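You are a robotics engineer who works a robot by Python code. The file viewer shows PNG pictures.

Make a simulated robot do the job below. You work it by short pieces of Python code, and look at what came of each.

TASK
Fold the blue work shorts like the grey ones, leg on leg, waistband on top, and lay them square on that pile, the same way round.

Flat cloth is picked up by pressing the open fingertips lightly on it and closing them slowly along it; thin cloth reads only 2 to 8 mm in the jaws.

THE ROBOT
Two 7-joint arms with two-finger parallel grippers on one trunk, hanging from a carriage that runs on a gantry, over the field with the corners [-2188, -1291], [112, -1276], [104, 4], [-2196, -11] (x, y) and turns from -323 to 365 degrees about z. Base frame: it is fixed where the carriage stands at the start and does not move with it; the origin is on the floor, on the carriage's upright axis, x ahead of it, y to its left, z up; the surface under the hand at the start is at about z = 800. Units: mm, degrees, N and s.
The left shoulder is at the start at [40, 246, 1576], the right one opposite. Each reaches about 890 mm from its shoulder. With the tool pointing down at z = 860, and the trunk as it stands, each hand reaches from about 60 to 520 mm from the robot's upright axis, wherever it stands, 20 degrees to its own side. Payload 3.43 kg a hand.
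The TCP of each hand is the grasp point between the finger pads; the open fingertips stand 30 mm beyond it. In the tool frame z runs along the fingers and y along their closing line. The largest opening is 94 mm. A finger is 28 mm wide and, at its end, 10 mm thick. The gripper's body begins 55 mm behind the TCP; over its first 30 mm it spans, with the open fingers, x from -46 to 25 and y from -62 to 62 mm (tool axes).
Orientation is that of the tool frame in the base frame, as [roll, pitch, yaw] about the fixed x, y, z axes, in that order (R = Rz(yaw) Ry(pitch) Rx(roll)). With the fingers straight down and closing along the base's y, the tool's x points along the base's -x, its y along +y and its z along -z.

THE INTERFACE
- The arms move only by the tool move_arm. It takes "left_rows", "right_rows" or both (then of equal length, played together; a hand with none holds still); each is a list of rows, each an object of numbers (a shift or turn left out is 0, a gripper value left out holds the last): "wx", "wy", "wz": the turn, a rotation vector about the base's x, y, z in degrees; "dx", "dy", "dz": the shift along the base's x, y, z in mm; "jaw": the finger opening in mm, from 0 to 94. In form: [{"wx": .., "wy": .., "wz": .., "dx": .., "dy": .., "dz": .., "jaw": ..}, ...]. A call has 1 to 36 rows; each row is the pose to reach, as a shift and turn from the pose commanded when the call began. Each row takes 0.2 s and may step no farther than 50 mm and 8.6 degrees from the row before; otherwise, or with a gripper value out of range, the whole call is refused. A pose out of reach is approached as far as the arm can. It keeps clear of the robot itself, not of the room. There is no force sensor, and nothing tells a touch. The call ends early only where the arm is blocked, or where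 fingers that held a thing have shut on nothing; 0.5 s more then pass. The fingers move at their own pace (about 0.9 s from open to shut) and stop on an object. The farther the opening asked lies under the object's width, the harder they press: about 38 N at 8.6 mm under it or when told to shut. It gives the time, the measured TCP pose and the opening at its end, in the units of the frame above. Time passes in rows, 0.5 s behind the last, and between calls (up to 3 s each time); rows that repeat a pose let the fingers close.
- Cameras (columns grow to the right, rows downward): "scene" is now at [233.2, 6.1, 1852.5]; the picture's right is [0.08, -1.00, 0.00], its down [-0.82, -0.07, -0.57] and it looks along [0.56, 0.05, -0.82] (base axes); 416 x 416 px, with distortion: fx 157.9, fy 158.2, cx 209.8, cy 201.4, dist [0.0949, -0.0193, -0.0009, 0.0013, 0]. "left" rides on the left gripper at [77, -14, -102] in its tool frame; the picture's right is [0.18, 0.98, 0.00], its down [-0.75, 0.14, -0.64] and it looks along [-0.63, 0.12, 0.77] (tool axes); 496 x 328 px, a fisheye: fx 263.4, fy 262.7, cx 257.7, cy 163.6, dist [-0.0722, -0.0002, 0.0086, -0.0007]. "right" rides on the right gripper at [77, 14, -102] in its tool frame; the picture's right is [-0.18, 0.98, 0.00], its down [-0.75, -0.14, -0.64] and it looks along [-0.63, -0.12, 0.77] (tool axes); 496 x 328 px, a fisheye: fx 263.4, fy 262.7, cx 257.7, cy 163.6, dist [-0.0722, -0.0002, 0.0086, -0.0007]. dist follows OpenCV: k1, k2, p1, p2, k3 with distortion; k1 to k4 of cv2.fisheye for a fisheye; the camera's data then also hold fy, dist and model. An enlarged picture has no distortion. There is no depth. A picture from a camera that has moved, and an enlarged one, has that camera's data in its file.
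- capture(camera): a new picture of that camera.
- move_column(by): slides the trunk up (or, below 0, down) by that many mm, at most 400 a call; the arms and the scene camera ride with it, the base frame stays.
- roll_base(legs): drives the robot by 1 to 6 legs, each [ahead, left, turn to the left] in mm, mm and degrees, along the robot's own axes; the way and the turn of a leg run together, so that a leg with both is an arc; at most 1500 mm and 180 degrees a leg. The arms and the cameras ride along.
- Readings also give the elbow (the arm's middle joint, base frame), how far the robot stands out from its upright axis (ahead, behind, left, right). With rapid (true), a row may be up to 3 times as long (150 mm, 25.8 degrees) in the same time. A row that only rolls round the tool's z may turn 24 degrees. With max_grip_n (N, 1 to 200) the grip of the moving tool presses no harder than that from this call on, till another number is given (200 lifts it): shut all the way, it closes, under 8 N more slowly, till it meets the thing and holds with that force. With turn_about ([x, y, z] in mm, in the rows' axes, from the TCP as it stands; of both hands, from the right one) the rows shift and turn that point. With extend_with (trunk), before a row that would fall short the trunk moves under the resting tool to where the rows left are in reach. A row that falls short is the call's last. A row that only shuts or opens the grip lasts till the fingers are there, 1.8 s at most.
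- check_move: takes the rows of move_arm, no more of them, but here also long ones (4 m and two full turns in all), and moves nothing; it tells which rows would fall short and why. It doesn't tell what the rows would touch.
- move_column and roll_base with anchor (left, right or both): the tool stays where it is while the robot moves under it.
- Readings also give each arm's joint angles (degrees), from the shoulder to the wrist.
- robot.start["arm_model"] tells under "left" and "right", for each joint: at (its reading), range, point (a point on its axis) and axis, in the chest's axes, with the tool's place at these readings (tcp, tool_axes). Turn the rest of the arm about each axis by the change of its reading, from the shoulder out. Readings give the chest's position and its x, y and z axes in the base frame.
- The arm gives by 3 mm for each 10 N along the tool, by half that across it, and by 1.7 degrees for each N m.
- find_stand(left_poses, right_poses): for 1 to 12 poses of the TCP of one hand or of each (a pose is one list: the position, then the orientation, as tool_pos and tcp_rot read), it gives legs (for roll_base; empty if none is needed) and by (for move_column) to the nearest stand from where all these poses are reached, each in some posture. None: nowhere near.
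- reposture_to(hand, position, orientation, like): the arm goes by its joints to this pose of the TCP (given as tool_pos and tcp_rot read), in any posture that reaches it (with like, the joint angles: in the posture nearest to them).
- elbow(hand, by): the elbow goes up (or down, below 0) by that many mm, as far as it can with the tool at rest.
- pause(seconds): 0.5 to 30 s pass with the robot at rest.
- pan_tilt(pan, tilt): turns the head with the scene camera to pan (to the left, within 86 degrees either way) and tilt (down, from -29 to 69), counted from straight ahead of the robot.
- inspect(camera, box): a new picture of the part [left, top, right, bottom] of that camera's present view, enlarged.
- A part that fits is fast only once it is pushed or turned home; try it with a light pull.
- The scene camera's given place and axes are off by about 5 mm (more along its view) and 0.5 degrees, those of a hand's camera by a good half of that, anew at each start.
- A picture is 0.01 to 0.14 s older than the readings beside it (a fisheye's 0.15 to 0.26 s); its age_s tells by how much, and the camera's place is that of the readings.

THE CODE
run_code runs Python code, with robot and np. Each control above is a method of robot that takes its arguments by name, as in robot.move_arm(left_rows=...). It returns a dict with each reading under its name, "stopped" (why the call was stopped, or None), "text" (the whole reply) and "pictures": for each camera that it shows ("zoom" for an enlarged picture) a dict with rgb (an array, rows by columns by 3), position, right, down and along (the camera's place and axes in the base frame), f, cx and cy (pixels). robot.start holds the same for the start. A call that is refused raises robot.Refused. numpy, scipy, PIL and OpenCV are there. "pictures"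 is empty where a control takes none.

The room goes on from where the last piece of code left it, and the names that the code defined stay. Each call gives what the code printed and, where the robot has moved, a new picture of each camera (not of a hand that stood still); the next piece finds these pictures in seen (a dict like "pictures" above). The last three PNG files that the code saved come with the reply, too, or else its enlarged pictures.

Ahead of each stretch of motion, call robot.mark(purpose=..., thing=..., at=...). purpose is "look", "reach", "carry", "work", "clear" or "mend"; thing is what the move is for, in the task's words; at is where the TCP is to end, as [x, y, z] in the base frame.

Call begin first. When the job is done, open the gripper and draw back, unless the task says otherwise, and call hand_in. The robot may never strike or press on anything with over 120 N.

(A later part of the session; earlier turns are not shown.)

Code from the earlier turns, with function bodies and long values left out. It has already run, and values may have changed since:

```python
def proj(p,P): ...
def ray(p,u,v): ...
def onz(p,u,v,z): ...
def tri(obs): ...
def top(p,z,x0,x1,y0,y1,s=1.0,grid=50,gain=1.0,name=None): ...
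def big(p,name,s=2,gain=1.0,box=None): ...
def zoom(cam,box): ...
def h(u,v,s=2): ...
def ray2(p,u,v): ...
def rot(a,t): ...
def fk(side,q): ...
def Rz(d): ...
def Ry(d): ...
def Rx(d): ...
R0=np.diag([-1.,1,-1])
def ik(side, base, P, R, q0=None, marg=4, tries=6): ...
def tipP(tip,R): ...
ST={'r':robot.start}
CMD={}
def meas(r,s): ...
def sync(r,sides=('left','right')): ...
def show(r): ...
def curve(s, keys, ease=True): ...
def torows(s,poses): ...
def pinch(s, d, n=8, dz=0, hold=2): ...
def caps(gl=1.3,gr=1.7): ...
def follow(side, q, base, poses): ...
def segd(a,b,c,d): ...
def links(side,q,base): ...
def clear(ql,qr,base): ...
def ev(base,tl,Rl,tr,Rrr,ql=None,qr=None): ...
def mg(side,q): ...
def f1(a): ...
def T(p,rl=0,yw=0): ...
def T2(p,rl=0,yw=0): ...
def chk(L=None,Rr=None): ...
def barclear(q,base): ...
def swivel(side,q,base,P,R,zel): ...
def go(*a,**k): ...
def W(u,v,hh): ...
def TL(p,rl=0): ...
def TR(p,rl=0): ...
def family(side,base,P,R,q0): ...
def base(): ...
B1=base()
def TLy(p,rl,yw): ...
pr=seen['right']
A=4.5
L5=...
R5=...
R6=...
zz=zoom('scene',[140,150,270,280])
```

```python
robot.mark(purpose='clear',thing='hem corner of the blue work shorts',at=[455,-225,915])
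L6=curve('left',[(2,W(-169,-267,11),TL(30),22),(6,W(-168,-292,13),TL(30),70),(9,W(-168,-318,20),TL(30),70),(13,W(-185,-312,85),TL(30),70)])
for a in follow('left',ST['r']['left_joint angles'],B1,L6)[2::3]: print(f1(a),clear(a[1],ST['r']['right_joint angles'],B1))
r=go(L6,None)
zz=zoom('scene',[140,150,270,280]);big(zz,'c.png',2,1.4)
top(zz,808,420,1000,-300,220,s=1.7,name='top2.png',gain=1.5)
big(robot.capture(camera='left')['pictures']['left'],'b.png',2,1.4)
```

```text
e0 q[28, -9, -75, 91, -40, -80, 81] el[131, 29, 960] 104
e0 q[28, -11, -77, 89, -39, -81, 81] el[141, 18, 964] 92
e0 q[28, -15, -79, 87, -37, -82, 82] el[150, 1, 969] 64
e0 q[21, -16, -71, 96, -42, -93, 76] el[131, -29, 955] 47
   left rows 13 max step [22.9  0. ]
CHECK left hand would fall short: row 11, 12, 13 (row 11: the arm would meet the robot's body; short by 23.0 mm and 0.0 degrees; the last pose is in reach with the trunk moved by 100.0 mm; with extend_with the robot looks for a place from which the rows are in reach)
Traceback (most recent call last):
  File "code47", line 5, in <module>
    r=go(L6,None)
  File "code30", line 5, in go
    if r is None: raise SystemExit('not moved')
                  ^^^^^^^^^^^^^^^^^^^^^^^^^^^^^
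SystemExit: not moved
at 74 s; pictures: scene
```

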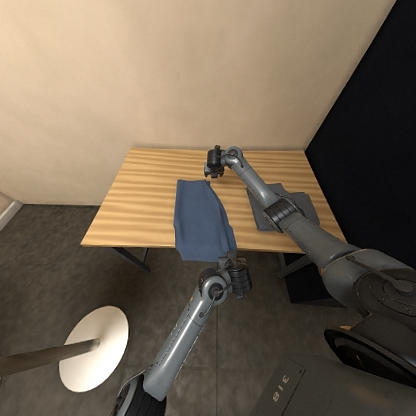

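```python
L6=curve('left',[(2,W(-169,-267,11),TL(30),22),(6,W(-168,-292,13),TL(32),70),(9,W(-168,-314,22),TL(35),70),(13,W(-165,-285,90),TL(45),70)])
for a in follow('left',ST['r']['left_joint angles'],B1,L6)[2::2]: print(f1(a),clear(a[1],ST['r']['right_joint angles'],B1))
r=go(L6,None)
zz=zoom('scene',[140,150,270,280]);big(zz,'c.png',2,1.4)
top(zz,808,420,1000,-300,220,s=1.7,name='top2.png',gain=1.5)
big(robot.capture(camera='left')['pictures']['left'],'b.png',2,1.4)
```

```text
e0 q[28, -9, -76, 91, -40, -80, 81] el[132, 30, 961] 104
e0 q[30, -10, -79, 91, -38, -80, 82] el[140, 31, 966] 93
e0 q[32, -11, -82, 90, -36, -79, 84] el[149, 30, 972] 86
e0 q[34, -12, -86, 91, -33, -79, 86] el[158, 32, 979] 78
e0 q[38, -9, -88, 98, -31, -81, 88] el[162, 59, 989] 83
e0 q[41, -6, -88, 104, -30, -82, 89] el[163, 80, 998] 91
   left rows 13 max step [24.1  3.4]
t 77.6 stopped None | base [103.0, -225.8, 44.7] chest [102.9, -229.6, 1248.2]
  left [480.5, -209.0, 914.4] [179.8, 44.9, -175.5] tip [ 501.6 -207.2  893.1] w 69.8 err [ 0.1 -1.   0.2] elb [162.0, 79.0, 997.0] q [ 41.  -6. -88. 104. -28. -82.  87.]
  right [910.6, -104.9, 904.2] [-179.8, -28.0, 4.3] tip [ 924.6 -103.7  877.7] w 69.5 err [-0.1 -0.9 -0.3] elb [576.0, -343.0, 1047.0] q [ 41.  30.  -7.  63. -52. -74. -95.]
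at 78 s; pictures: scene, left, c.png, top2.png, b.png
```

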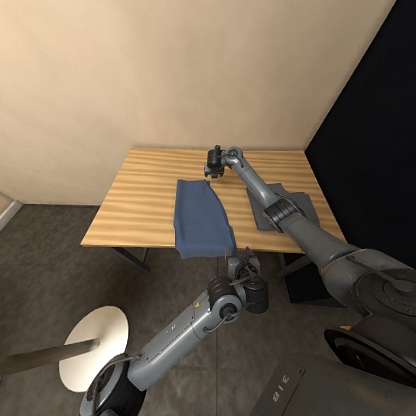

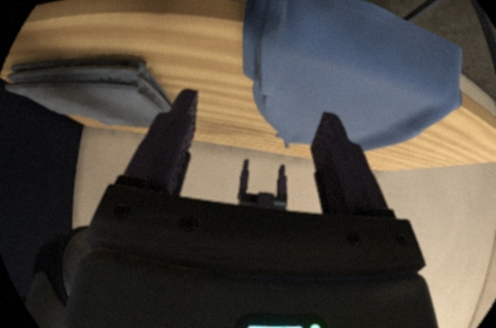

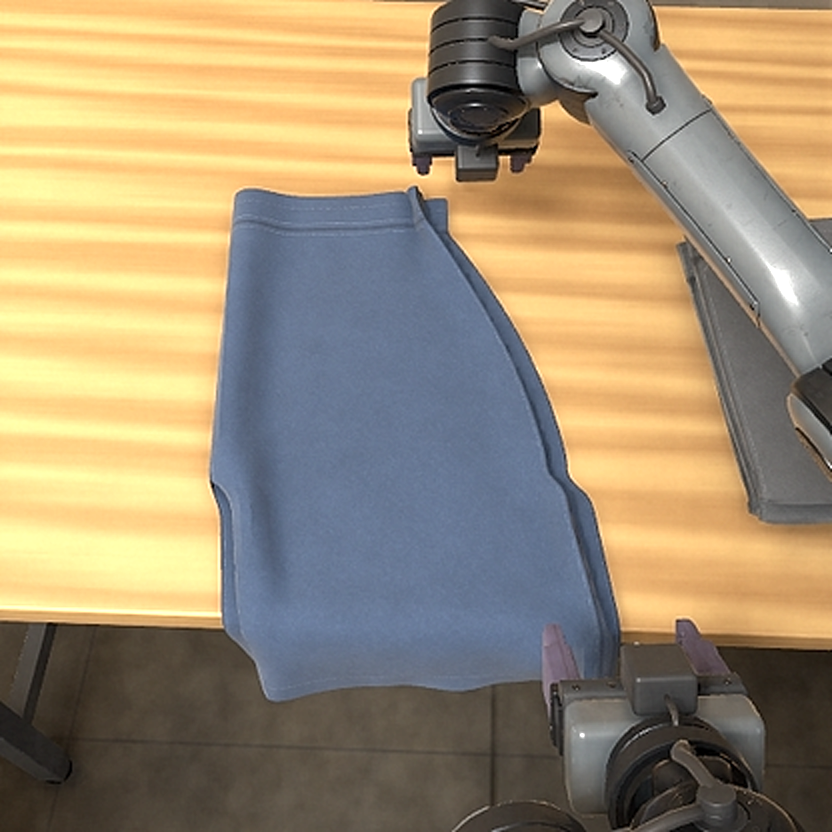

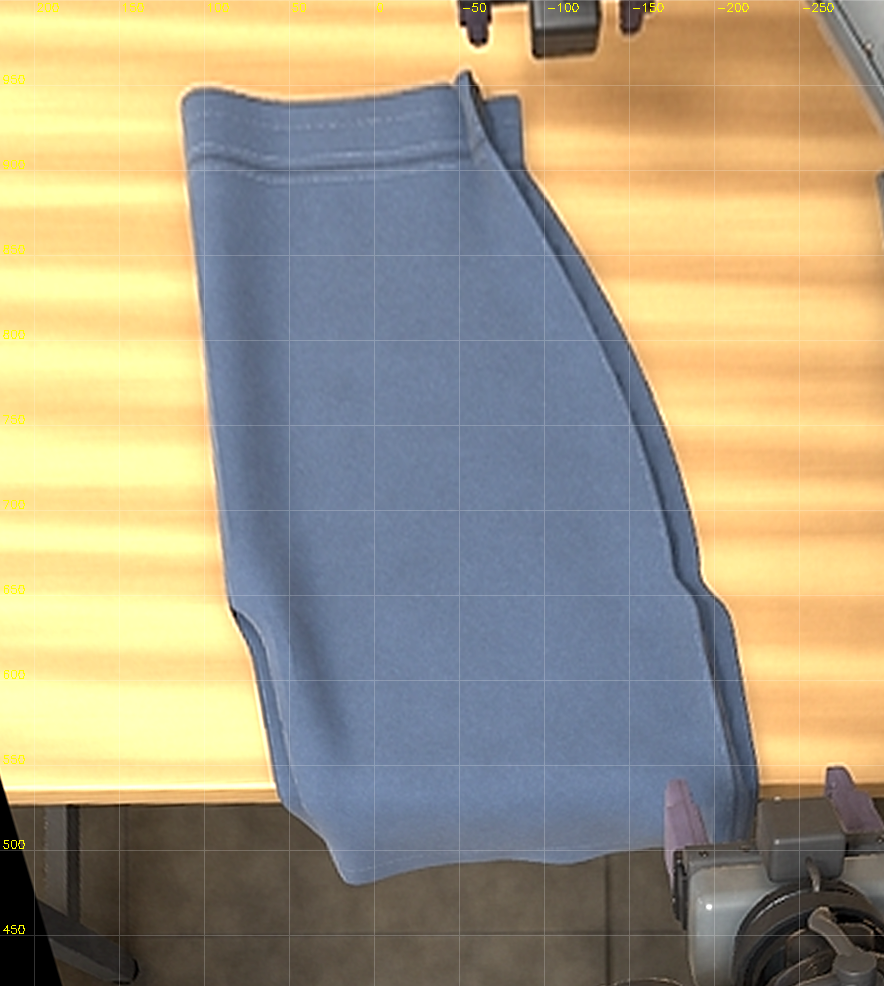

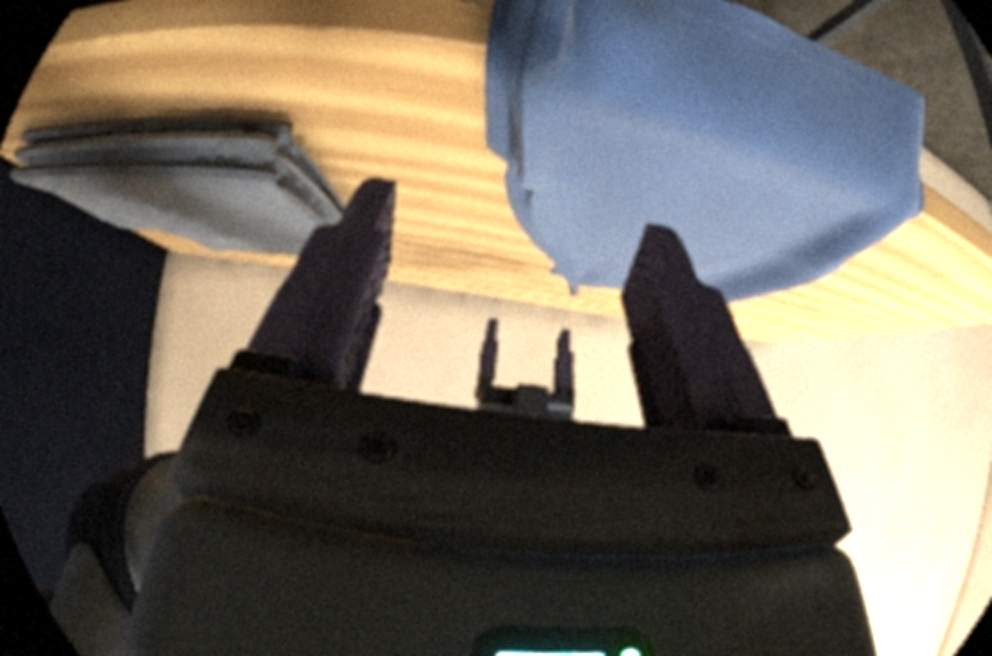

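```python
zr1=zoom('right',[160,70,300,210]);big(zr1,'a.png',2,1.8)
zs1=zoom('scene',[185,165,230,210]);big(zs1,'b.png',2,1.6)
zl1=zoom('left',[235,70,335,170]);big(zl1,'c.png',2,1.3)
```

```text
at 78 s; pictures: a.png, b.png, c.png
```

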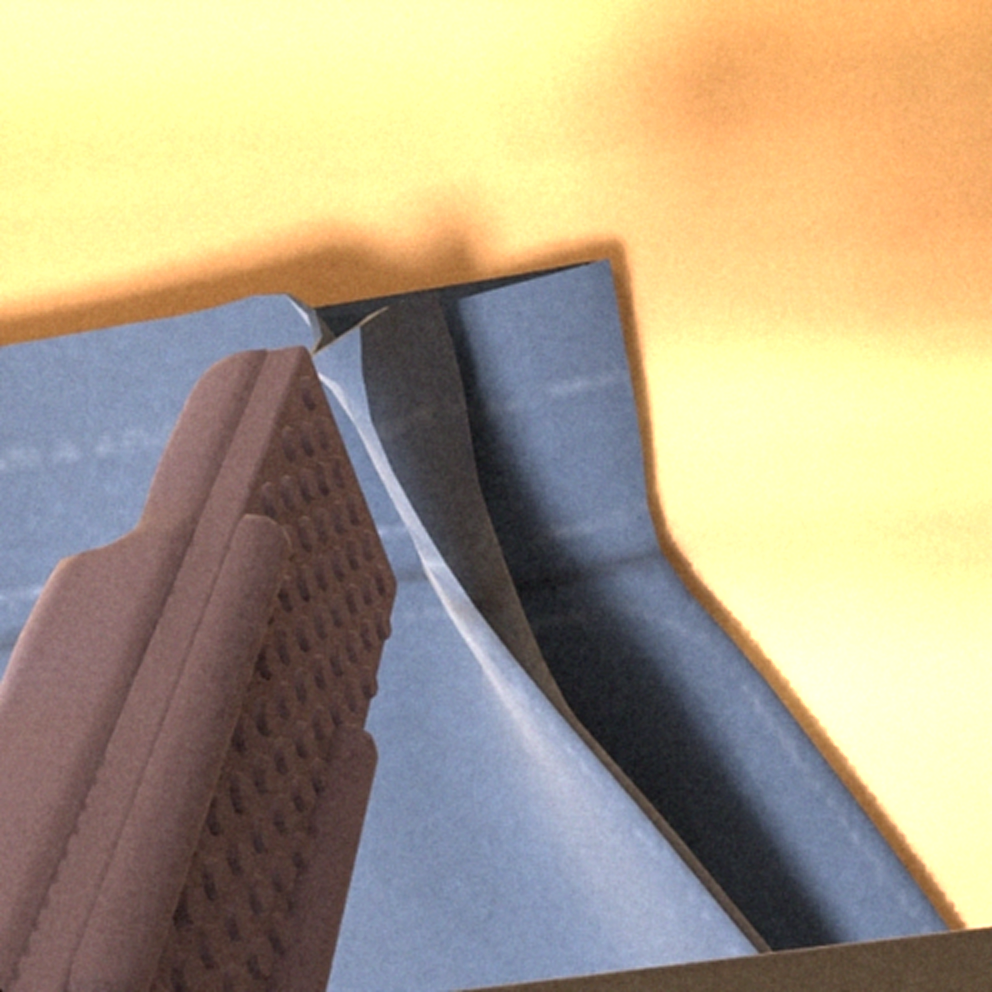

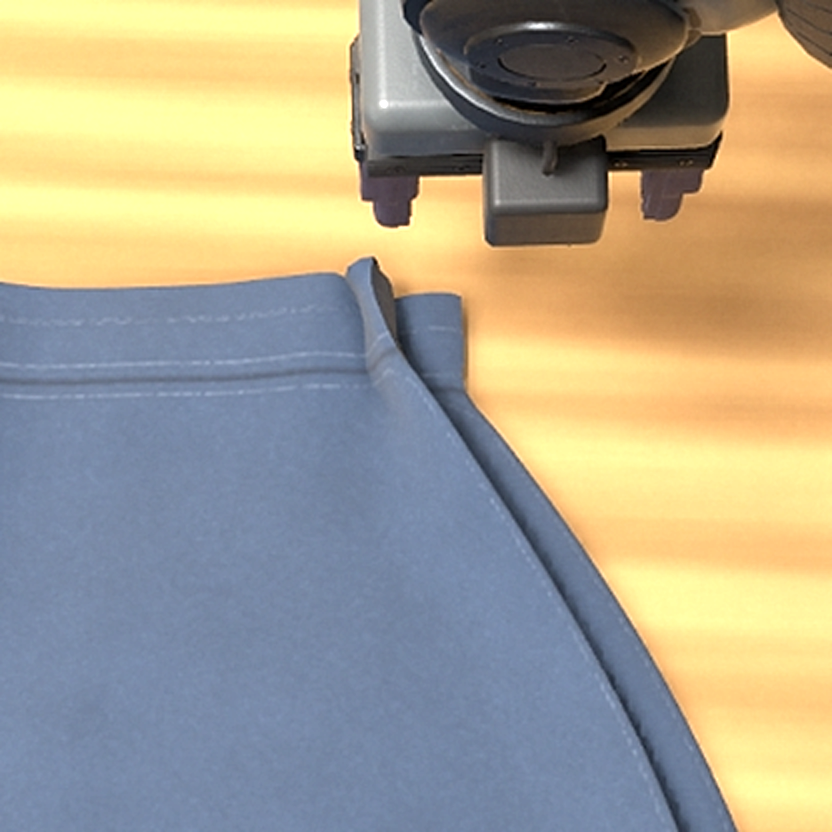

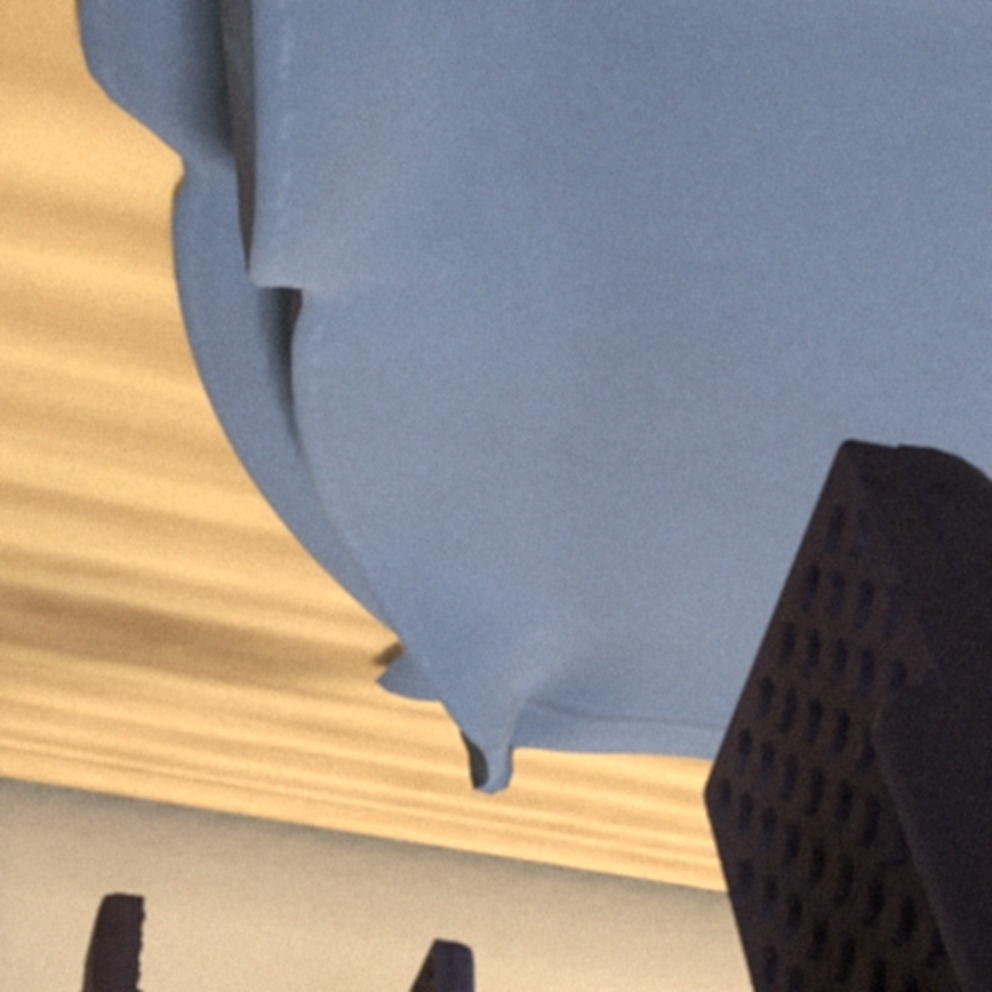

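```python
print('top of kink',tri([(zs1,*h(368,259)),(zl1,*h(490,792))]))
print('hump',tri([(zs1,*h(335,272)),(zr1,*h(275,295))]))
print('bottom corner',tri([(zs1,*h(461,294)),(zr1,*h(609,260))]),tri([(zl1,*h(378,682)),(zr1,*h(609,260))]))
print('kink outer',tri([(zs1,*h(376,259)),(zr1,*h(387,308))]))
print('valley',onz(zr1,*h(440,295),812),onz(zr1,*h(530,650),812))
```

```text
top of kink (array([935.26451919, -54.07501947, 830.06276781]), [2.6, 2.6])
hump (array([939.89919886, -45.07162972, 820.03958901]), [0.2, 0.2])
bottom corner (array([940.81494725, -86.23026674, 810.35290864]), [0.0, 0.0]) (array([940.75462046, -84.22123457, 804.69914844]), [1.3, 1.3])
kink outer (array([937.19450956, -60.19434326, 828.98215349]), [1.3, 1.3])
valley [938.31990814 -64.03306353 812.        ] [890.761581   -70.73417257 812.        ]
at 78 s; pictures: none, as the robot has not moved
```

```python
robot.mark(purpose='work',thing='waistband corner of the blue work shorts (smooth flat)',at=[925,-135,845])
Rs_=TR(20)
R7=curve('right',[(4,[928,-62,842],Rs_,None),(7,[928,-60,817],Rs_,None),(11,[930,-97,815],Rs_,None),(15,[933,-132,814.5],Rs_,None),(19,[920,-150,870],Rs_,None)])
r=go(None,R7)
zr1=zoom('right',[100,60,300,260]);big(zr1,'a.png',2,1.8)
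zz=zoom('scene',[140,150,270,280]);big(zz,'c.png',2,1.4)
zl1=zoom('left',[235,70,335,170]);big(zl1,'b.png',2,1.3)
```

```text
right rows 19 max step [20.4  2.7]
t 81.8 stopped None | base [103.0, -225.8, 44.7] chest [103.0, -229.5, 1248.5]
  left [480.3, -208.6, 914.1] [179.8, 44.9, -175.5] tip [ 501.4 -206.8  892.8] w 69.8 err [-0.1 -0.6 -0.1] elb [162.0, 79.0, 997.0] q [ 41.  -6. -88. 104. -28. -82.  87.]
  right [909.8, -152.0, 898.0] [-179.7, -20.3, 4.3] tip [ 920.2 -151.1  869.9] w 69.5 err [ 0.  -1.2 -0.2] elb [581.0, -345.0, 1054.0] q [ 42.  30.   4.  57. -67. -76. -92.]
at 82 s; pictures: scene, right, a.png, c.png, b.png
```

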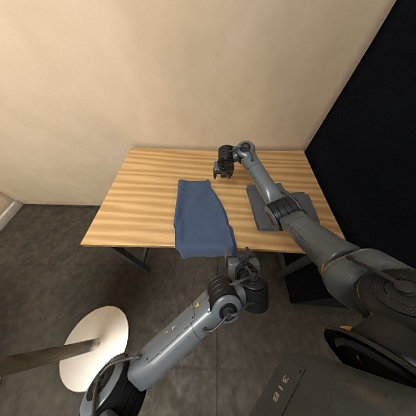

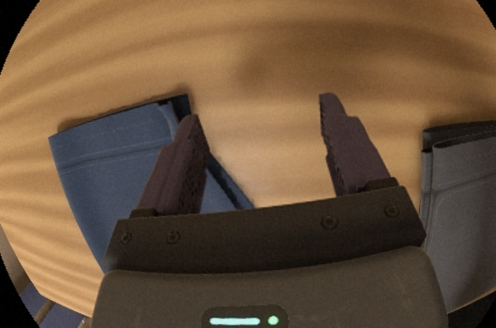

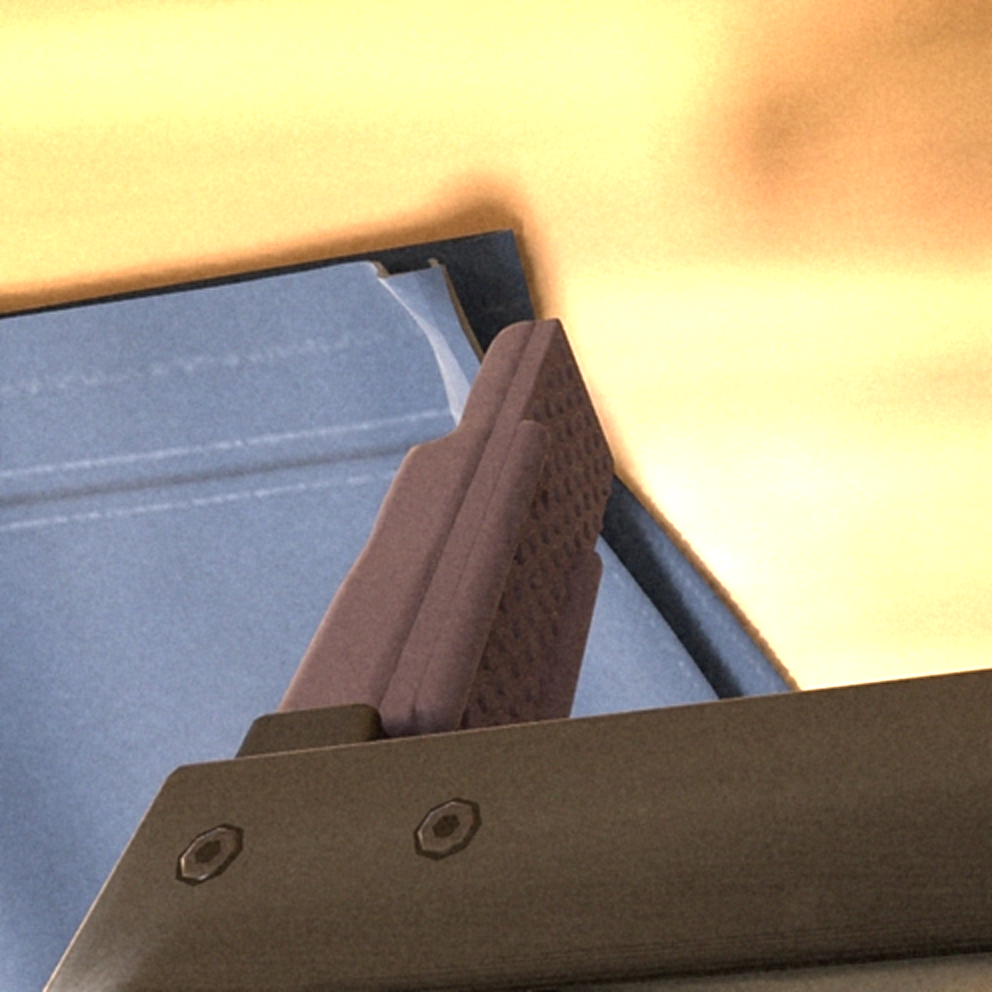

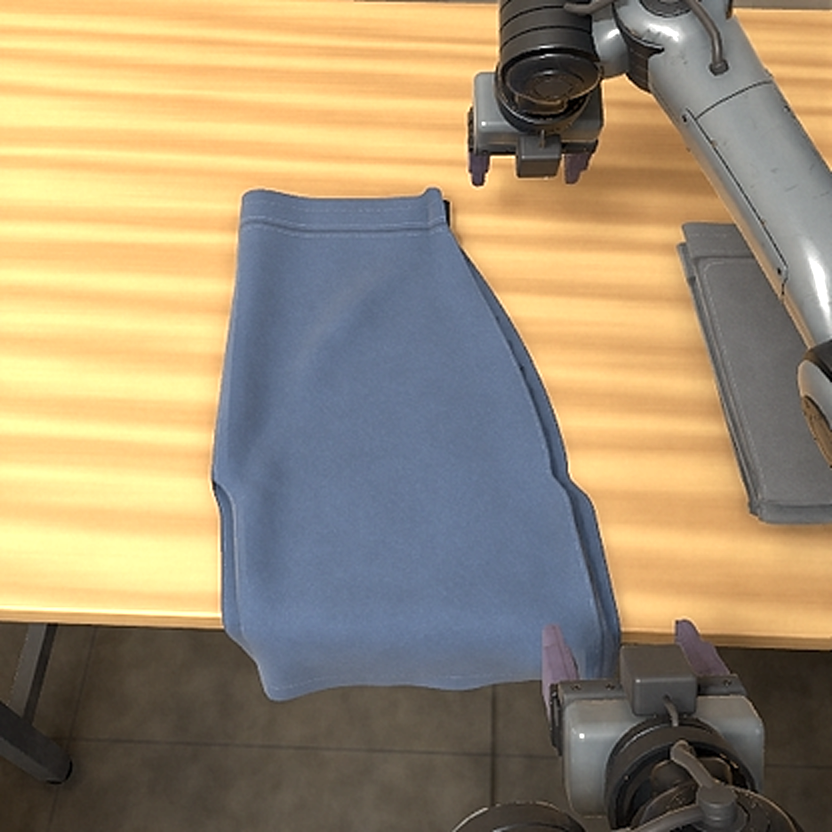

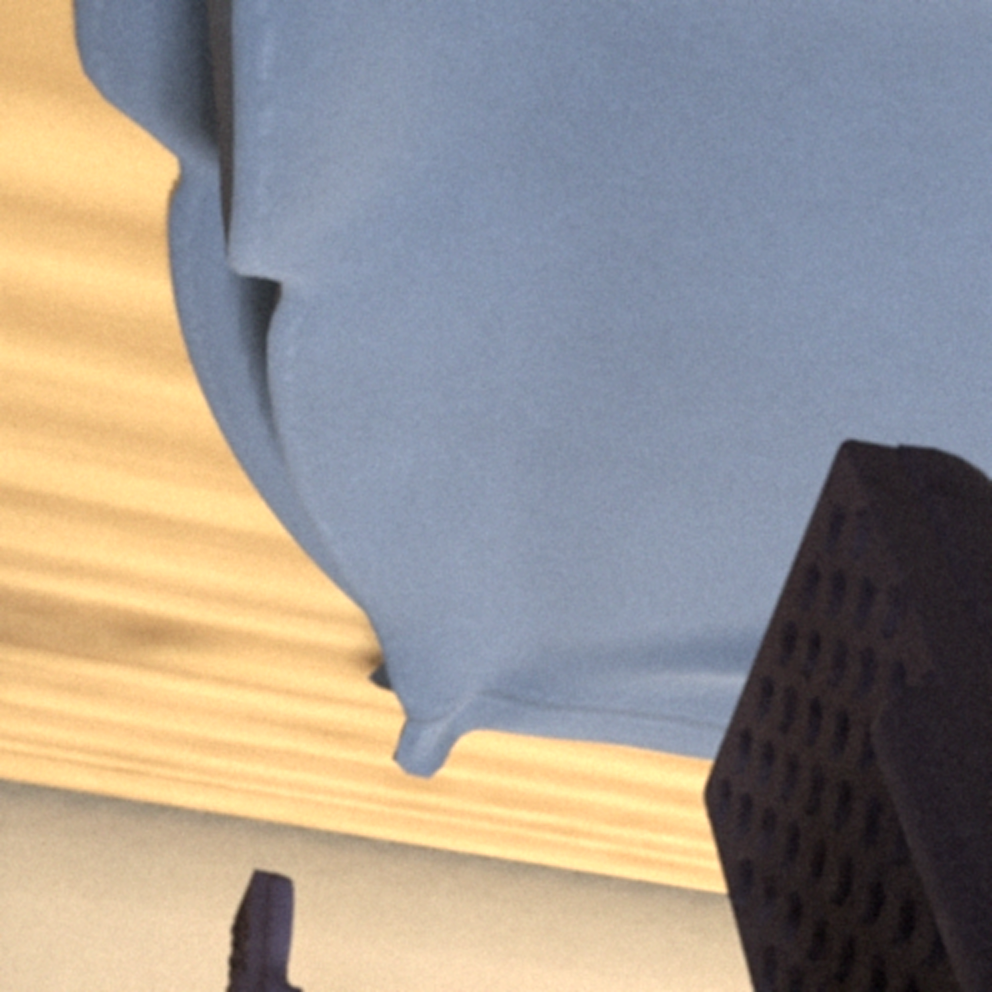

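```python
zr2=zoom('right',[145,80,205,140]);big(zr2,'a.png',2,1.8)
zs2=zoom('scene',[190,168,228,206]);big(zs2,'b.png',2,1.6)
top(zz,810,420,1000,-300,220,s=1.7,name='top2.png',gain=1.5);
```

```text
at 82 s; pictures: a.png, b.png, top2.png
```

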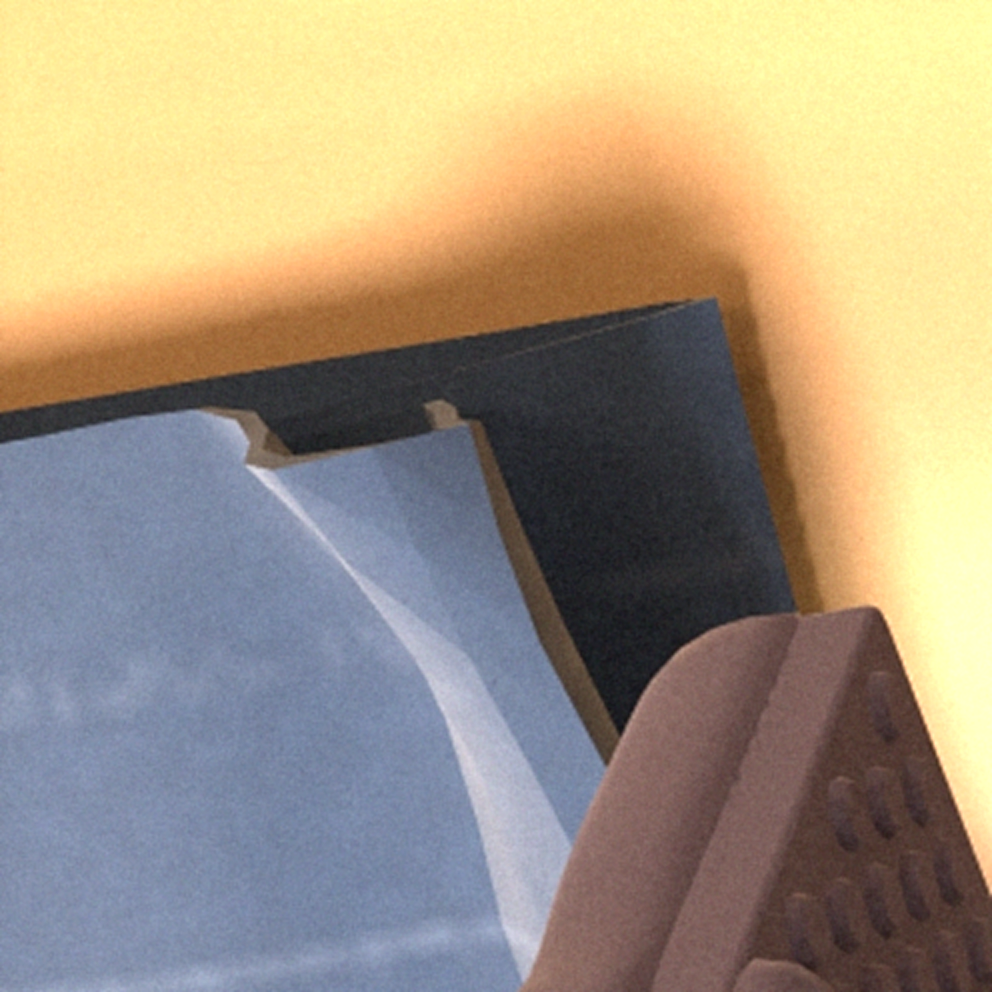

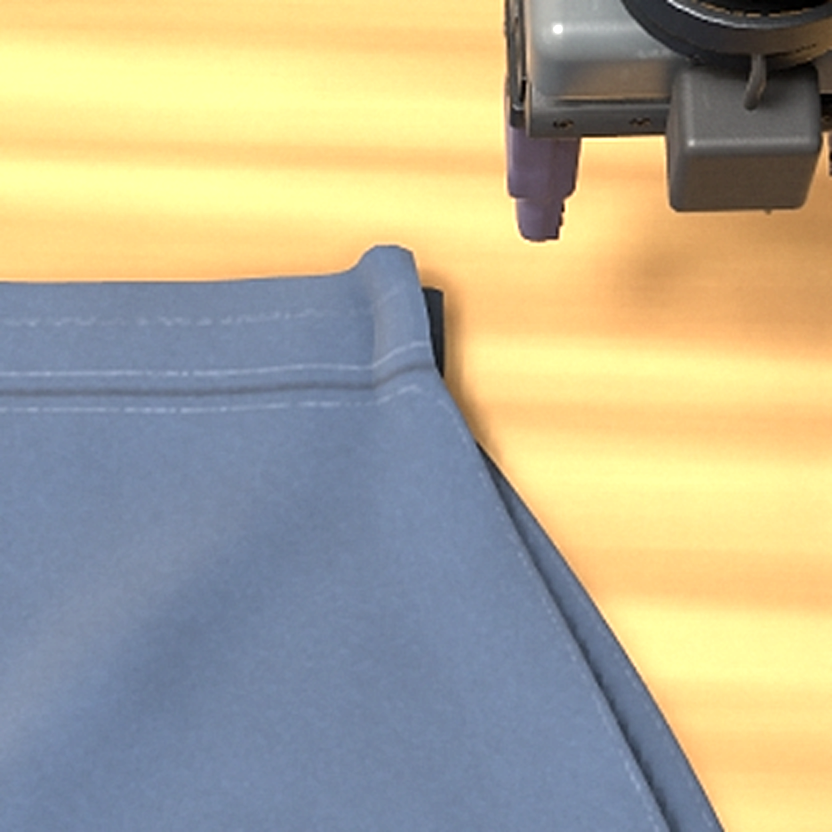

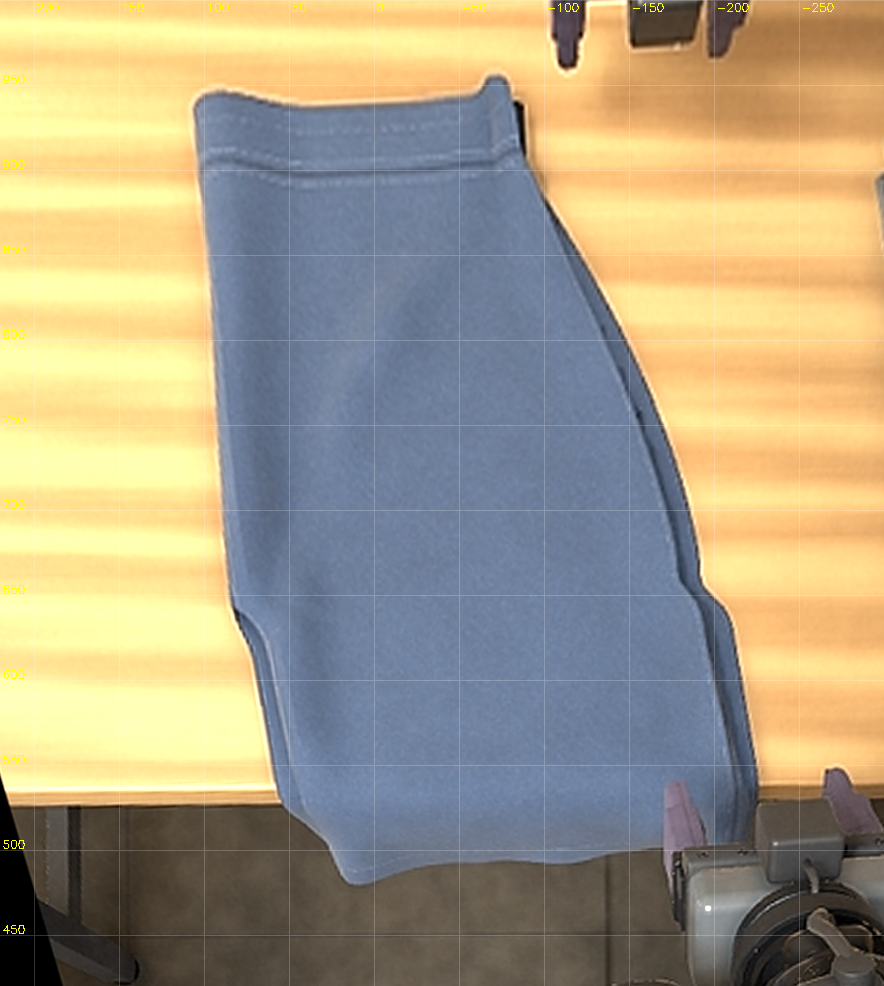

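```python
def BL(p,a=4.5): return Rz(a)@Ry(-p)@Rz(-90)@R0
def BR(p,a=4.5): return Rz(a)@Ry(-p)@Rz(90)@R0
def cab(q,b):
    m=1e9
    for a_,b_,rad in links('right',q,np.array(b,float)):
        Pp=a_+(b_-a_)*np.linspace(0,1,20)[:,None]
        m=min(m,(np.hypot(np.maximum(415-Pp[:,0],0),np.maximum(Pp[:,1]+760,0))-rad).min())
    return round(m)
def sim(L,Rr,b,ql,qr,step=3):
    fl=follow('left',ql,b,L);fr=follow('right',qr,b,Rr)
    for i in list(range(step-1,len(L)-1,step))+[len(L)-1]:
        print('  ',i+1,f1(fl[i]),'bar',barclear(fl[i][1],b),'|',f1(fr[i]),'cab',cab(fr[i][1],b),'arms',clear(fl[i][1],fr[i][1],np.array(b,float)))
    return fl[-1][1],fr[-1][1]
def carry(pose,b0,b1):
    M=Rz(b1[3]-b0[3]);return (M@(pose[0]-b0[:3])+b1[:3],M@pose[1])
B1=base();B2=np.array([103,-90,B1[2]+100,5.])
PL=W(8,-46,0);PR=W(8,-244,0);print(PL,PR)
# poses now that ride to a hover over the pick line
hl=carry((PL+[0,0,175],BL(0)),B2,B1);hr=carry((PR+[0,0,175],BR(0)),B2,B1);print(hl[0],hr[0])
sv=dict(CMD)
La=curve('left',[(18,hl[0],hl[1],70)]);Ra=curve('right',[(18,hr[0],hr[1],70)])
torows('left',La);torows('right',Ra)
ql,qr=sim(La,Ra,B1,ST['r']['left_joint angles'],ST['r']['right_joint angles']);print(chk(La,Ra))
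```

```text
[655.28445707  45.46947541 803.        ] [ 670.81935803 -151.92015667  803.        ]
[442.42552525 226.74600064 878.        ] [580.14316325  84.48619542 878.        ]
   left rows 18 max step [36.3  5.5]
   right rows 18 max step [33.6  4.5]
   3 e0 q[34, -3, -78, 106, -36, -81, 79] el[129, 78, 973] bar 299 | e0 q[42, 25, 9, 59, -71, -84, -86] el[570, -323, 1042] cab 343 arms 99
   6 e0 q[12, -9, -44, 107, -61, -87, 53] el[76, -16, 929] bar 368 | e0 q[40, 10, 21, 67, -73, -103, -79] el[521, -262, 1013] cab 344 arms 91
   9 e0 q[4, -22, -21, 107, -38, -101, -10] el[90, -89, 941] bar 347 | e0 q[37, -3, 22, 77, -63, -114, -73] el[460, -214, 994] cab 344 arms 124
   12 e0 q[16, -22, -9, 98, -28, -111, -39] el[132, -39, 956] bar 278 | e0 q[30, -4, 2, 85, -23, -114, -81] el[427, -223, 971] cab 344 arms 138
   15 e0 q[27, -11, -15, 88, -1, -114, -68] el[134, 45, 966] bar 226 | e5 q[29, -5, -11, 85, 0, -114, -81] el[417, -218, 969] cab 344 arms 103
   18 e3 q[30, -9, -15, 83, 0, -114, -74] el[139, 68, 976] bar 212 | e6 q[29, -7, -13, 85, 0, -114, -75] el[405, -208, 971] cab 344 arms 89
every row is in reach
at 82 s; pictures: scene
```

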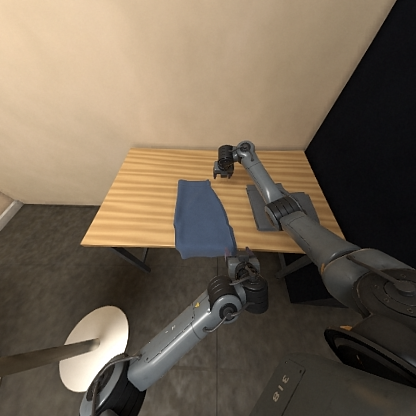

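```python
DZ=140
B1u=B1+[0,0,DZ,0];B2=np.array([103,-90,B1u[2],5.]);B3=np.array([103,-430,B1u[2],5.])
sv=dict(CMD)
for s in CMD: CMD[s]=(CMD[s][0]+[0,0,DZ],CMD[s][1])
hl=carry((PL+[-15,-15,105],BL(0)),B2,B1u);hr=carry((PR+[0,-40,105],BR(0)),B2,B1u)
La=curve('left',[(18,hl[0],hl[1],70)]);Ra=curve('right',[(18,hr[0],hr[1],70)])
print('transition');ql,qr=sim(La,Ra,B1u,ST['r']['left_joint angles'],ST['r']['right_joint angles'])
CMD['left']=carry(La[-1],B1u,B2);CMD['right']=carry(Ra[-1],B1u,B2)
La=curve('left',[(6,PL,BL(0),70)]);Ra=curve('right',[(6,PR,BR(0),70)])
print('pick');ql,qr=sim(La,Ra,B2,ql,qr)
CMD['left']=La[-1][:2];CMD['right']=Ra[-1][:2]
G=np.array([631,-333,832.]);AG=5.7;UG=Rz(AG)[:,0];VG=Rz(AG)[:,1]
def WG(u,v,hh): return G+u*UG+v*VG+[0,0,hh]
sh=B2[:3]-B3[:3]
La=curve('left',[(8,PL+[25,0,190],BL(20),None),(13,PL+[90,-15,285],BL(35),None),(20,WG(275,-44,268)+sh,BL(42,AG),None)]);Ra=curve('right',[(8,PR+[25,0,190],BR(20),None),(13,PR+[90,-15,285],BR(35),None),(20,WG(275,-242,268)+sh,BR(42,AG),None)])
print('lift');ql,qr=sim(La,Ra,B2,ql,qr)
CMD['left']=carry(La[-1],B2,B3);CMD['right']=carry(Ra[-1],B2,B3)
La=curve('left',[(10,WG(150,-44,125),BL(48,AG),None),(20,WG(22,-44,15),BL(55,AG),None)]);Ra=curve('right',[(10,WG(150,-242,125),BR(48,AG),None),(20,WG(22,-242,15),BR(55,AG),None)])
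print('lay');ql,qr=sim(La,Ra,B3,ql,qr)
CMD.update(sv)
```

```text
transition
   3 e0 q[36, -2, -80, 105, -36, -80, 81] el[133, 84, 1118] bar 251 | e0 q[41, 26, 7, 59, -69, -82, -87] el[570, -328, 1181] cab 342 arms 109
   6 e0 q[21, -2, -54, 104, -62, -78, 68] el[84, 45, 1080] bar 298 | e0 q[38, 15, 14, 64, -70, -94, -77] el[531, -289, 1151] cab 344 arms 118
   9 e0 q[9, -22, -15, 95, -83, -95, 31] el[106, -67, 1084] bar 313 | e0 q[34, 5, 16, 70, -65, -102, -67] el[480, -253, 1125] cab 344 arms 159
   12 e0 q[15, -22, -2, 86, -63, -102, -9] el[126, -37, 1093] bar 250 | e0 q[30, -3, 12, 72, -58, -104, -55] el[438, -232, 1111] cab 344 arms 150
   15 e0 q[26, -16, 1, 71, -64, -103, -18] el[144, 30, 1108] bar 199 | e0 q[28, -7, 7, 72, -52, -103, -45] el[412, -222, 1106] cab 344 arms 117
   18 e0 q[31, -12, 0, 64, -64, -101, -21] el[147, 62, 1119] bar 172 | e0 q[27, -8, 5, 71, -50, -102, -41] el[403, -219, 1104] cab 344 arms 117
pick
   3 e0 q[33, -4, -13, 55, -55, -86, -22] el[333, 144, 1123] bar 205 | e0 q[28, -3, -6, 61, -45, -90, -38] el[350, -293, 1106] cab 415 arms 109
   6 e0 q[37, -2, -22, 42, -44, -73, -28] el[348, 156, 1135] bar 205 | e0 q[32, -1, -16, 49, -37, -78, -39] el[366, -297, 1117] cab 407 arms 98
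lift
   3 e0 q[32, -1, -18, 57, -51, -80, -23] el[328, 160, 1118] bar 195 | e0 q[28, -1, -13, 63, -42, -84, -36] el[346, -301, 1103] cab 407 arms 98
   6 e0 q[27, -4, -10, 77, -58, -92, -21] el[305, 143, 1103] bar 200 | e0 q[23, -4, -8, 82, -46, -93, -35] el[324, -291, 1091] cab 423 arms 98
   9 e0 q[27, -6, -9, 88, -60, -96, -21] el[306, 133, 1104] bar 206 | e0 q[24, -4, -7, 93, -47, -96, -35] el[326, -287, 1092] cab 422 arms 101
   12 e0 q[34, -2, -16, 89, -58, -91, -17] el[337, 157, 1126] bar 200 | e0 q[29, -1, -9, 96, -46, -92, -34] el[352, -307, 1106] cab 405 arms 93
   15 e0 q[47, 4, -32, 77, -45, -78, -14] el[384, 191, 1175] bar 198 | e0 q[37, 7, -15, 86, -41, -81, -35] el[393, -343, 1137] cab 361 arms 89
   18 e0 q[62, -1, -44, 49, -30, -62, -21] el[432, 159, 1249] bar 239 | e0 q[50, 10, -22, 64, -32, -65, -40] el[443, -357, 1194] cab 350 arms 88
   20 e0 q[67, -6, -45, 37, -25, -56, -25] el[442, 132, 1278] bar 254 | e0 q[54, 10, -23, 56, -30, -60, -43] el[457, -353, 1216] cab 352 arms 87
lay
   3 e0 q[62, -2, -48, 46, -24, -58, -22] el[431, -189, 1247] bar 550 | e0 q[49, 12, -25, 62, -28, -60, -41] el[439, -706, 1191] cab 0 arms 92
   6 e0 q[54, 4, -56, 59, -19, -60, -18] el[404, -157, 1201] bar 530 | e0 q[39, 17, -29, 73, -23, -57, -40] el[397, -737, 1149] cab -26 arms 92
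   9 e0 q[48, 10, -66, 68, -9, -60, -15] el[379, -129, 1172] bar 501 | e0 q[30, 23, -36, 82, -12, -53, -39] el[354, -770, 1124] cab -27 arms 98
   12 e0 q[46, 13, -77, 73, 2, -60, -14] el[362, -112, 1159] bar 485 | e0 q[24, 27, -42, 86, -1, -49, -40] el[321, -796, 1113] cab -21 arms 93
   15 e0 q[45, 15, -91, 76, 16, -61, -13] el[352, -103, 1151] bar 472 | e0 q[17, 31, -50, 89, 13, -44, -44] el[287, -815, 1105] cab 0 arms 95
   18 e0 q[45, 14, -101, 75, 27, -61, -12] el[347, -108, 1145] bar 476 | e0 q[13, 32, -54, 89, 23, -38, -47] el[263, -821, 1099] cab 20 arms 97
   20 e0 q[44, 14, -104, 75, 29, -62, -12] el[345, -111, 1142] bar 475 | e0 q[12, 32, -55, 89, 25, -37, -47] el[257, -822, 1097] cab 27 arms 98
at 82 s; pictures: none, as the robot has not moved
```

```python
robot.mark(purpose='reach',thing='fold line of the blue work shorts',at=[663,-53,880])
r=robot.move_column(by=DZ);sync(r);show(r)
assert not r['stopped']
B1u=base();B2=np.array([103,-90,B1u[2],5.])
hl=carry((PL+[-15,-15,105],BL(0)),B2,B1u);hr=carry((PR+[0,-40,105],BR(0)),B2,B1u)
best=None
for (pm,ym,zz_) in [(35,-15,960),(35,-30,950),(25,-30,930)]:
    La=curve('left',[(9,[490,40,zz_],Rz(4.5)@Ry(-pm)@Rz(ym)@R0,70),(18,hl[0],hl[1],70)]);Ra=curve('right',[(18,hr[0],hr[1],70)])
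    print(pm,ym,chk(La,Ra)[:100]);sim(La,Ra,B1u,r['left_joint angles'],r['right_joint angles'])
```

```text
t 84.0 stopped None | base [102.9, -225.8, 44.7] chest [102.8, -229.6, 1388.7]
  left [480.0, -208.7, 1053.4] [179.8, 44.9, -175.5] tip [ 501.1 -206.9 1032.1] w 69.8 err [0. 0. 0.] elb [165.0, 80.0, 1139.0] q [ 41.  -6. -88. 103. -31. -82.  90.]
  right [909.8, -151.7, 1037.1] [-179.8, -20.3, 4.3] tip [ 920.2 -150.8 1009. ] w 69.5 err [0. 0. 0.] elb [581.0, -345.0, 1193.0] q [ 42.  30.   4.  57. -66. -76. -93.]
35 -15 every row is in reach
   3 e0 q[41, 0, -84, 106, -35, -78, 87] el[140, 109, 1135] bar 227 | e0 q[41, 26, 7, 59, -68, -81, -87] el[569, -330, 1180] cab 342 arms 121
   6 e0 q[42, 11, -76, 106, -44, -67, 82] el[96, 162, 1141] bar 175 | e0 q[38, 16, 14, 65, -70, -93, -77] el[531, -291, 1150] cab 344 arms 159
   9 e0 q[45, 19, -72, 101, -50, -54, 76] el[72, 202, 1163] bar 138 | e0 q[34, 5, 15, 70, -64, -102, -67] el[480, -254, 1125] cab 344 arms 192
   12 e0 q[52, 20, -70, 89, -65, -40, 69] el[85, 222, 1194] bar 117 | e0 q[30, -2, 11, 72, -56, -104, -56] el[438, -234, 1110] cab 344 arms 164
   15 e0 q[61, 15, -74, 69, -77, -28, 52] el[129, 223, 1233] bar 123 | e0 q[28, -6, 7, 72, -50, -103, -46] el[411, -224, 1105] cab 344 arms 137
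   18 e0 q[65, 10, -78, 56, -81, -25, 41] el[160, 211, 1250] bar 142 | e0 q[27, -8, 4, 72, -48, -102, -43] el[402, -220, 1103] cab 344 arms 116
35 -30 every row is in reach
   3 e0 q[42, 0, -85, 105, -36, -78, 86] el[145, 111, 1140] bar 224 | e0 q[41, 26, 7, 59, -68, -81, -87] el[569, -330, 1180] cab 342 arms 124
   6 e0 q[48, 12, -84, 105, -42, -65, 78] el[113, 178, 1165] bar 156 | e0 q[38, 16, 14, 65, -70, -93, -77] el[531, -291, 1150] cab 344 arms 168
   9 e0 q[54, 20, -83, 100, -46, -49, 68] el[88, 223, 1197] bar 116 | e0 q[34, 5, 15, 70, -64, -102, -67] el[480, -254, 1125] cab 344 arms 197
   12 e0 q[59, 21, -81, 89, -60, -34, 63] el[96, 238, 1225] bar 107 | e0 q[30, -2, 11, 72, -56, -104, -56] el[438, -234, 1110] cab 344 arms 166
   15 e0 q[66, 15, -83, 70, -73, -22, 52] el[136, 231, 1255] bar 126 | e0 q[28, -6, 7, 72, -50, -103, -46] el[411, -224, 1105] cab 344 arms 132
   18 e0 q[69, 10, -86, 57, -78, -18, 44] el[163, 217, 1267] bar 146 | e0 q[27, -8, 4, 72, -48, -102, -43] el[402, -220, 1103] cab 344 arms 115
25 -30 every row is in reach
   3 e0 q[39, -1, -82, 104, -39, -78, 84] el[137, 100, 1128] bar 237 | e0 q[41, 26, 7, 59, -68, -81, -87] el[569, -330, 1180] cab 342 arms 120
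   6 e0 q[39, 7, -71, 99, -55, -66, 75] el[108, 139, 1131] bar 198 | e0 q[38, 16, 14, 65, -70, -93, -77] el[531, -291, 1150] cab 344 arms 162
   9 e0 q[45, 12, -67, 90, -65, -53, 66] el[106, 175, 1157] bar 159 | e0 q[34, 5, 15, 70, -64, -102, -67] el[480, -254, 1125] cab 344 arms 192
   12 e0 q[51, 12, -66, 78, -76, -42, 58] el[121, 196, 1189] bar 143 | e0 q[30, -2, 11, 72, -56, -104, -56] el[438, -234, 1110] cab 344 arms 153
   15 e0 q[58, 11, -67, 63, -82, -35, 45] el[143, 204, 1220] bar 137 | e0 q[28, -6, 7, 72, -50, -103, -46] el[411, -224, 1105] cab 344 arms 133
   18 e0 q[63, 9, -73, 55, -83, -28, 39] el[158, 207, 1242] bar 145 | e0 q[27, -8, 4, 72, -48, -102, -43] el[402, -220, 1103] cab 344 arms 110
at 84 s; pictures: scene, right, left
```

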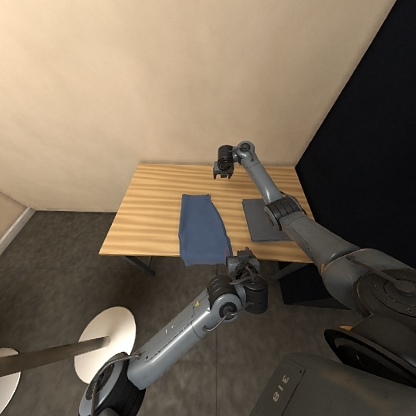

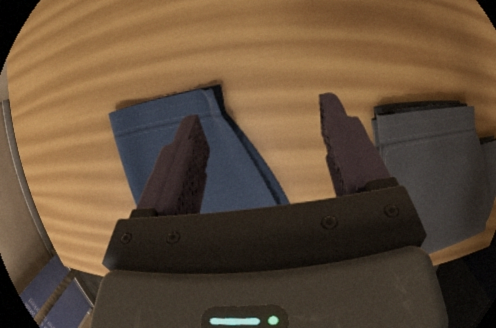

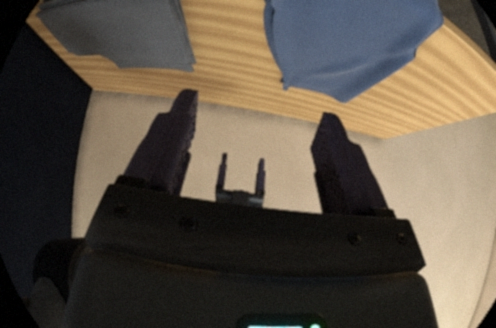

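```python
res=[]
for (x,y,zz_,pm,ym) in [(490,20,970,22,-25),(490,40,980,20,-15),(500,30,960,15,-20),(490,10,975,25,-20),(480,30,990,25,-25),(500,50,990,22,-20),(490,0,960,22,-25)]:
    La=curve('left',[(9,[x,y,zz_],Rz(4.5)@Ry(-pm)@Rz(ym)@R0,70),(18,hl[0],hl[1],70)])
    fl=follow('left',r['left_joint angles'],B1u,La);Q=np.array([a[1] for a in fl])
    print((x,y,zz_,pm,ym),'min q2',Q[:,1].min(),'q5',Q[:,4].min(),'q6',Q[:,5].min(),'end',f1(fl[-1]))
```

```text
(490, 20, 970, 22, -25) min q2 -20.0 q5 -83.0 q6 -103.0 end e0 q[36, -11, 2, 56, -82, -100, -4] el[161, 80, 1137]
(490, 40, 980, 20, -15) min q2 -22.0 q5 -80.0 q6 -104.0 end e0 q[35, -12, 2, 57, -80, -101, -6] el[160, 78, 1135]
(500, 30, 960, 15, -20) min q2 -20.0 q5 -83.0 q6 -102.0 end e0 q[36, -11, 2, 55, -83, -100, -2] el[162, 82, 1139]
(490, 10, 975, 25, -20) min q2 -20.0 q5 -83.0 q6 -103.0 end e0 q[36, -11, 2, 56, -82, -100, -4] el[161, 80, 1137]
(480, 30, 990, 25, -25) min q2 -22.0 q5 -83.0 q6 -104.0 end e0 q[33, -12, 1, 60, -73, -101, -13] el[154, 70, 1127]
(500, 50, 990, 22, -20) min q2 -22.0 q5 -83.0 q6 -104.0 end e0 q[36, -11, 2, 55, -82, -100, -4] el[161, 81, 1137]
(490, 0, 960, 22, -25) min q2 -19.0 q5 -83.0 q6 -103.0 end e0 q[36, -11, 2, 56, -82, -100, -4] el[161, 80, 1137]
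at 84 s; pictures: none, as the robot has not moved
```

```python
La=curve('left',[(18,hl[0],hl[1],70)]);Ra=curve('right',[(18,hr[0],hr[1],70)])
r=go(La,Ra)
b=base();ql=r['left_joint angles']
def arcleg(b,tx,ty,th):
    # leg whose arc ends at (tx,ty,th)
    t=np.radians(th-b[3]);d=Rz(b[3]).T@np.array([tx-b[0],ty-b[1],0])
    if abs(t)<1e-4: return [float(d[0]),float(d[1]),0.]
    M=np.array([[np.sin(t),-(1-np.cos(t))],[1-np.cos(t),np.sin(t)]])/t
    v=np.linalg.solve(M,d[:2]);return [float(v[0]),float(v[1]),float(np.degrees(t))]
leg=arcleg(b,101,-90,5);print(leg)
for a in np.linspace(0,1,6):
    t=np.radians(leg[2])*a+1e-9;M=np.array([[np.sin(t),-(1-np.cos(t))],[1-np.cos(t),np.sin(t)]])/t*a
    p=b[:2]+Rz(b[3])[:2,:2]@(M@leg[:2]);print(p.round(),barclear(ql,[p[0],p[1],b[2],b[3]+leg[2]*a]))
```

```text
left rows 18 max step [35.9  5.5]
   right rows 18 max step [31.6  4.5]
t 89.0 stopped None | base [103.0, -225.8, 44.7] chest [103.0, -229.6, 1387.5]
  left [440.5, 205.2, 939.1] [-179.8, 0.1, 134.2] tip [440.5 205.1 909.1] w 69.8 err [ 0.3 -0.3  1.1] elb [172.0, 223.0, 1296.0] q [  75.   10. -100.   60.  -72.   -6.   50.]
  right [605.4, 53.4, 939.5] [-179.9, 0.2, -45.5] tip [605.4  53.5 909.5] w 69.5 err [-0.  -0.2  1.5] elb [400.0, -221.0, 1100.0] q [  26.   -8.    4.   73.  -45. -102.  -45.]
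[57.85005622393419, 130.15046314012673, -39.57055304084367]
[ 103. -230.] 156
[  95. -202.] 152
[  91. -174.] 160
[  90. -146.] 180
[  94. -117.] 208
[101. -90.] 229
at 89 s; pictures: scene, right, left
```

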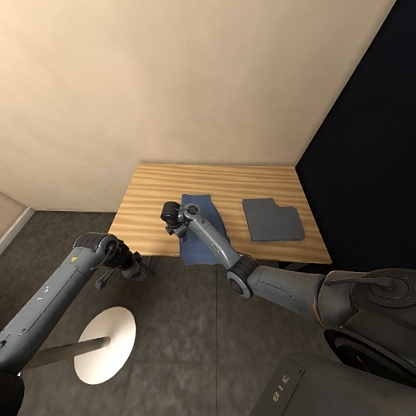

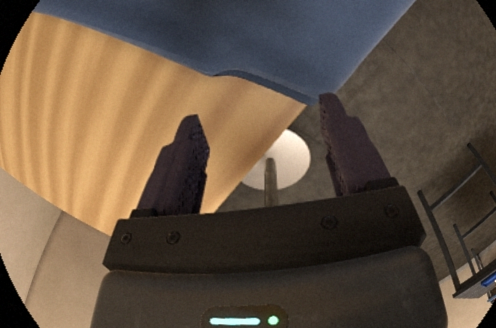

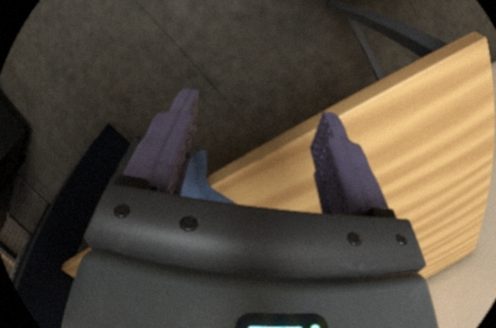

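```python
r=robot.roll_base(legs=[leg]);sync(r);show(r)
r=robot.pan_tilt(pan=-15,tilt=58);sync(r);ST['r']=r
caps()
zz=zoom('scene',[110,140,330,300]);big(zz,'c.png',2,1.4)
```

```text
t 91.1 stopped None | base [101.4, -87.0, 4.8] chest [101.1, -89.8, 1387.5]
  left [638.2, 30.9, 939.1] [-179.8, 0.0, 94.7] tip [638.1  30.9 909.1] w 69.8 err [0. 0. 0.] elb [442.0, 215.0, 1296.0] q [  75.   10. -100.   60.  -72.   -6.   50.]
  right [668.9, -191.7, 938.8] [-179.9, 0.3, -85.0] tip [ 668.9 -191.5  908.8] w 69.5 err [0. 0. 0.] elb [335.0, -273.0, 1100.0] q [  26.   -8.    4.   73.  -46. -102.  -46.]
at 92 s; pictures: scene, right, left, a.png, b.png, c.png
```

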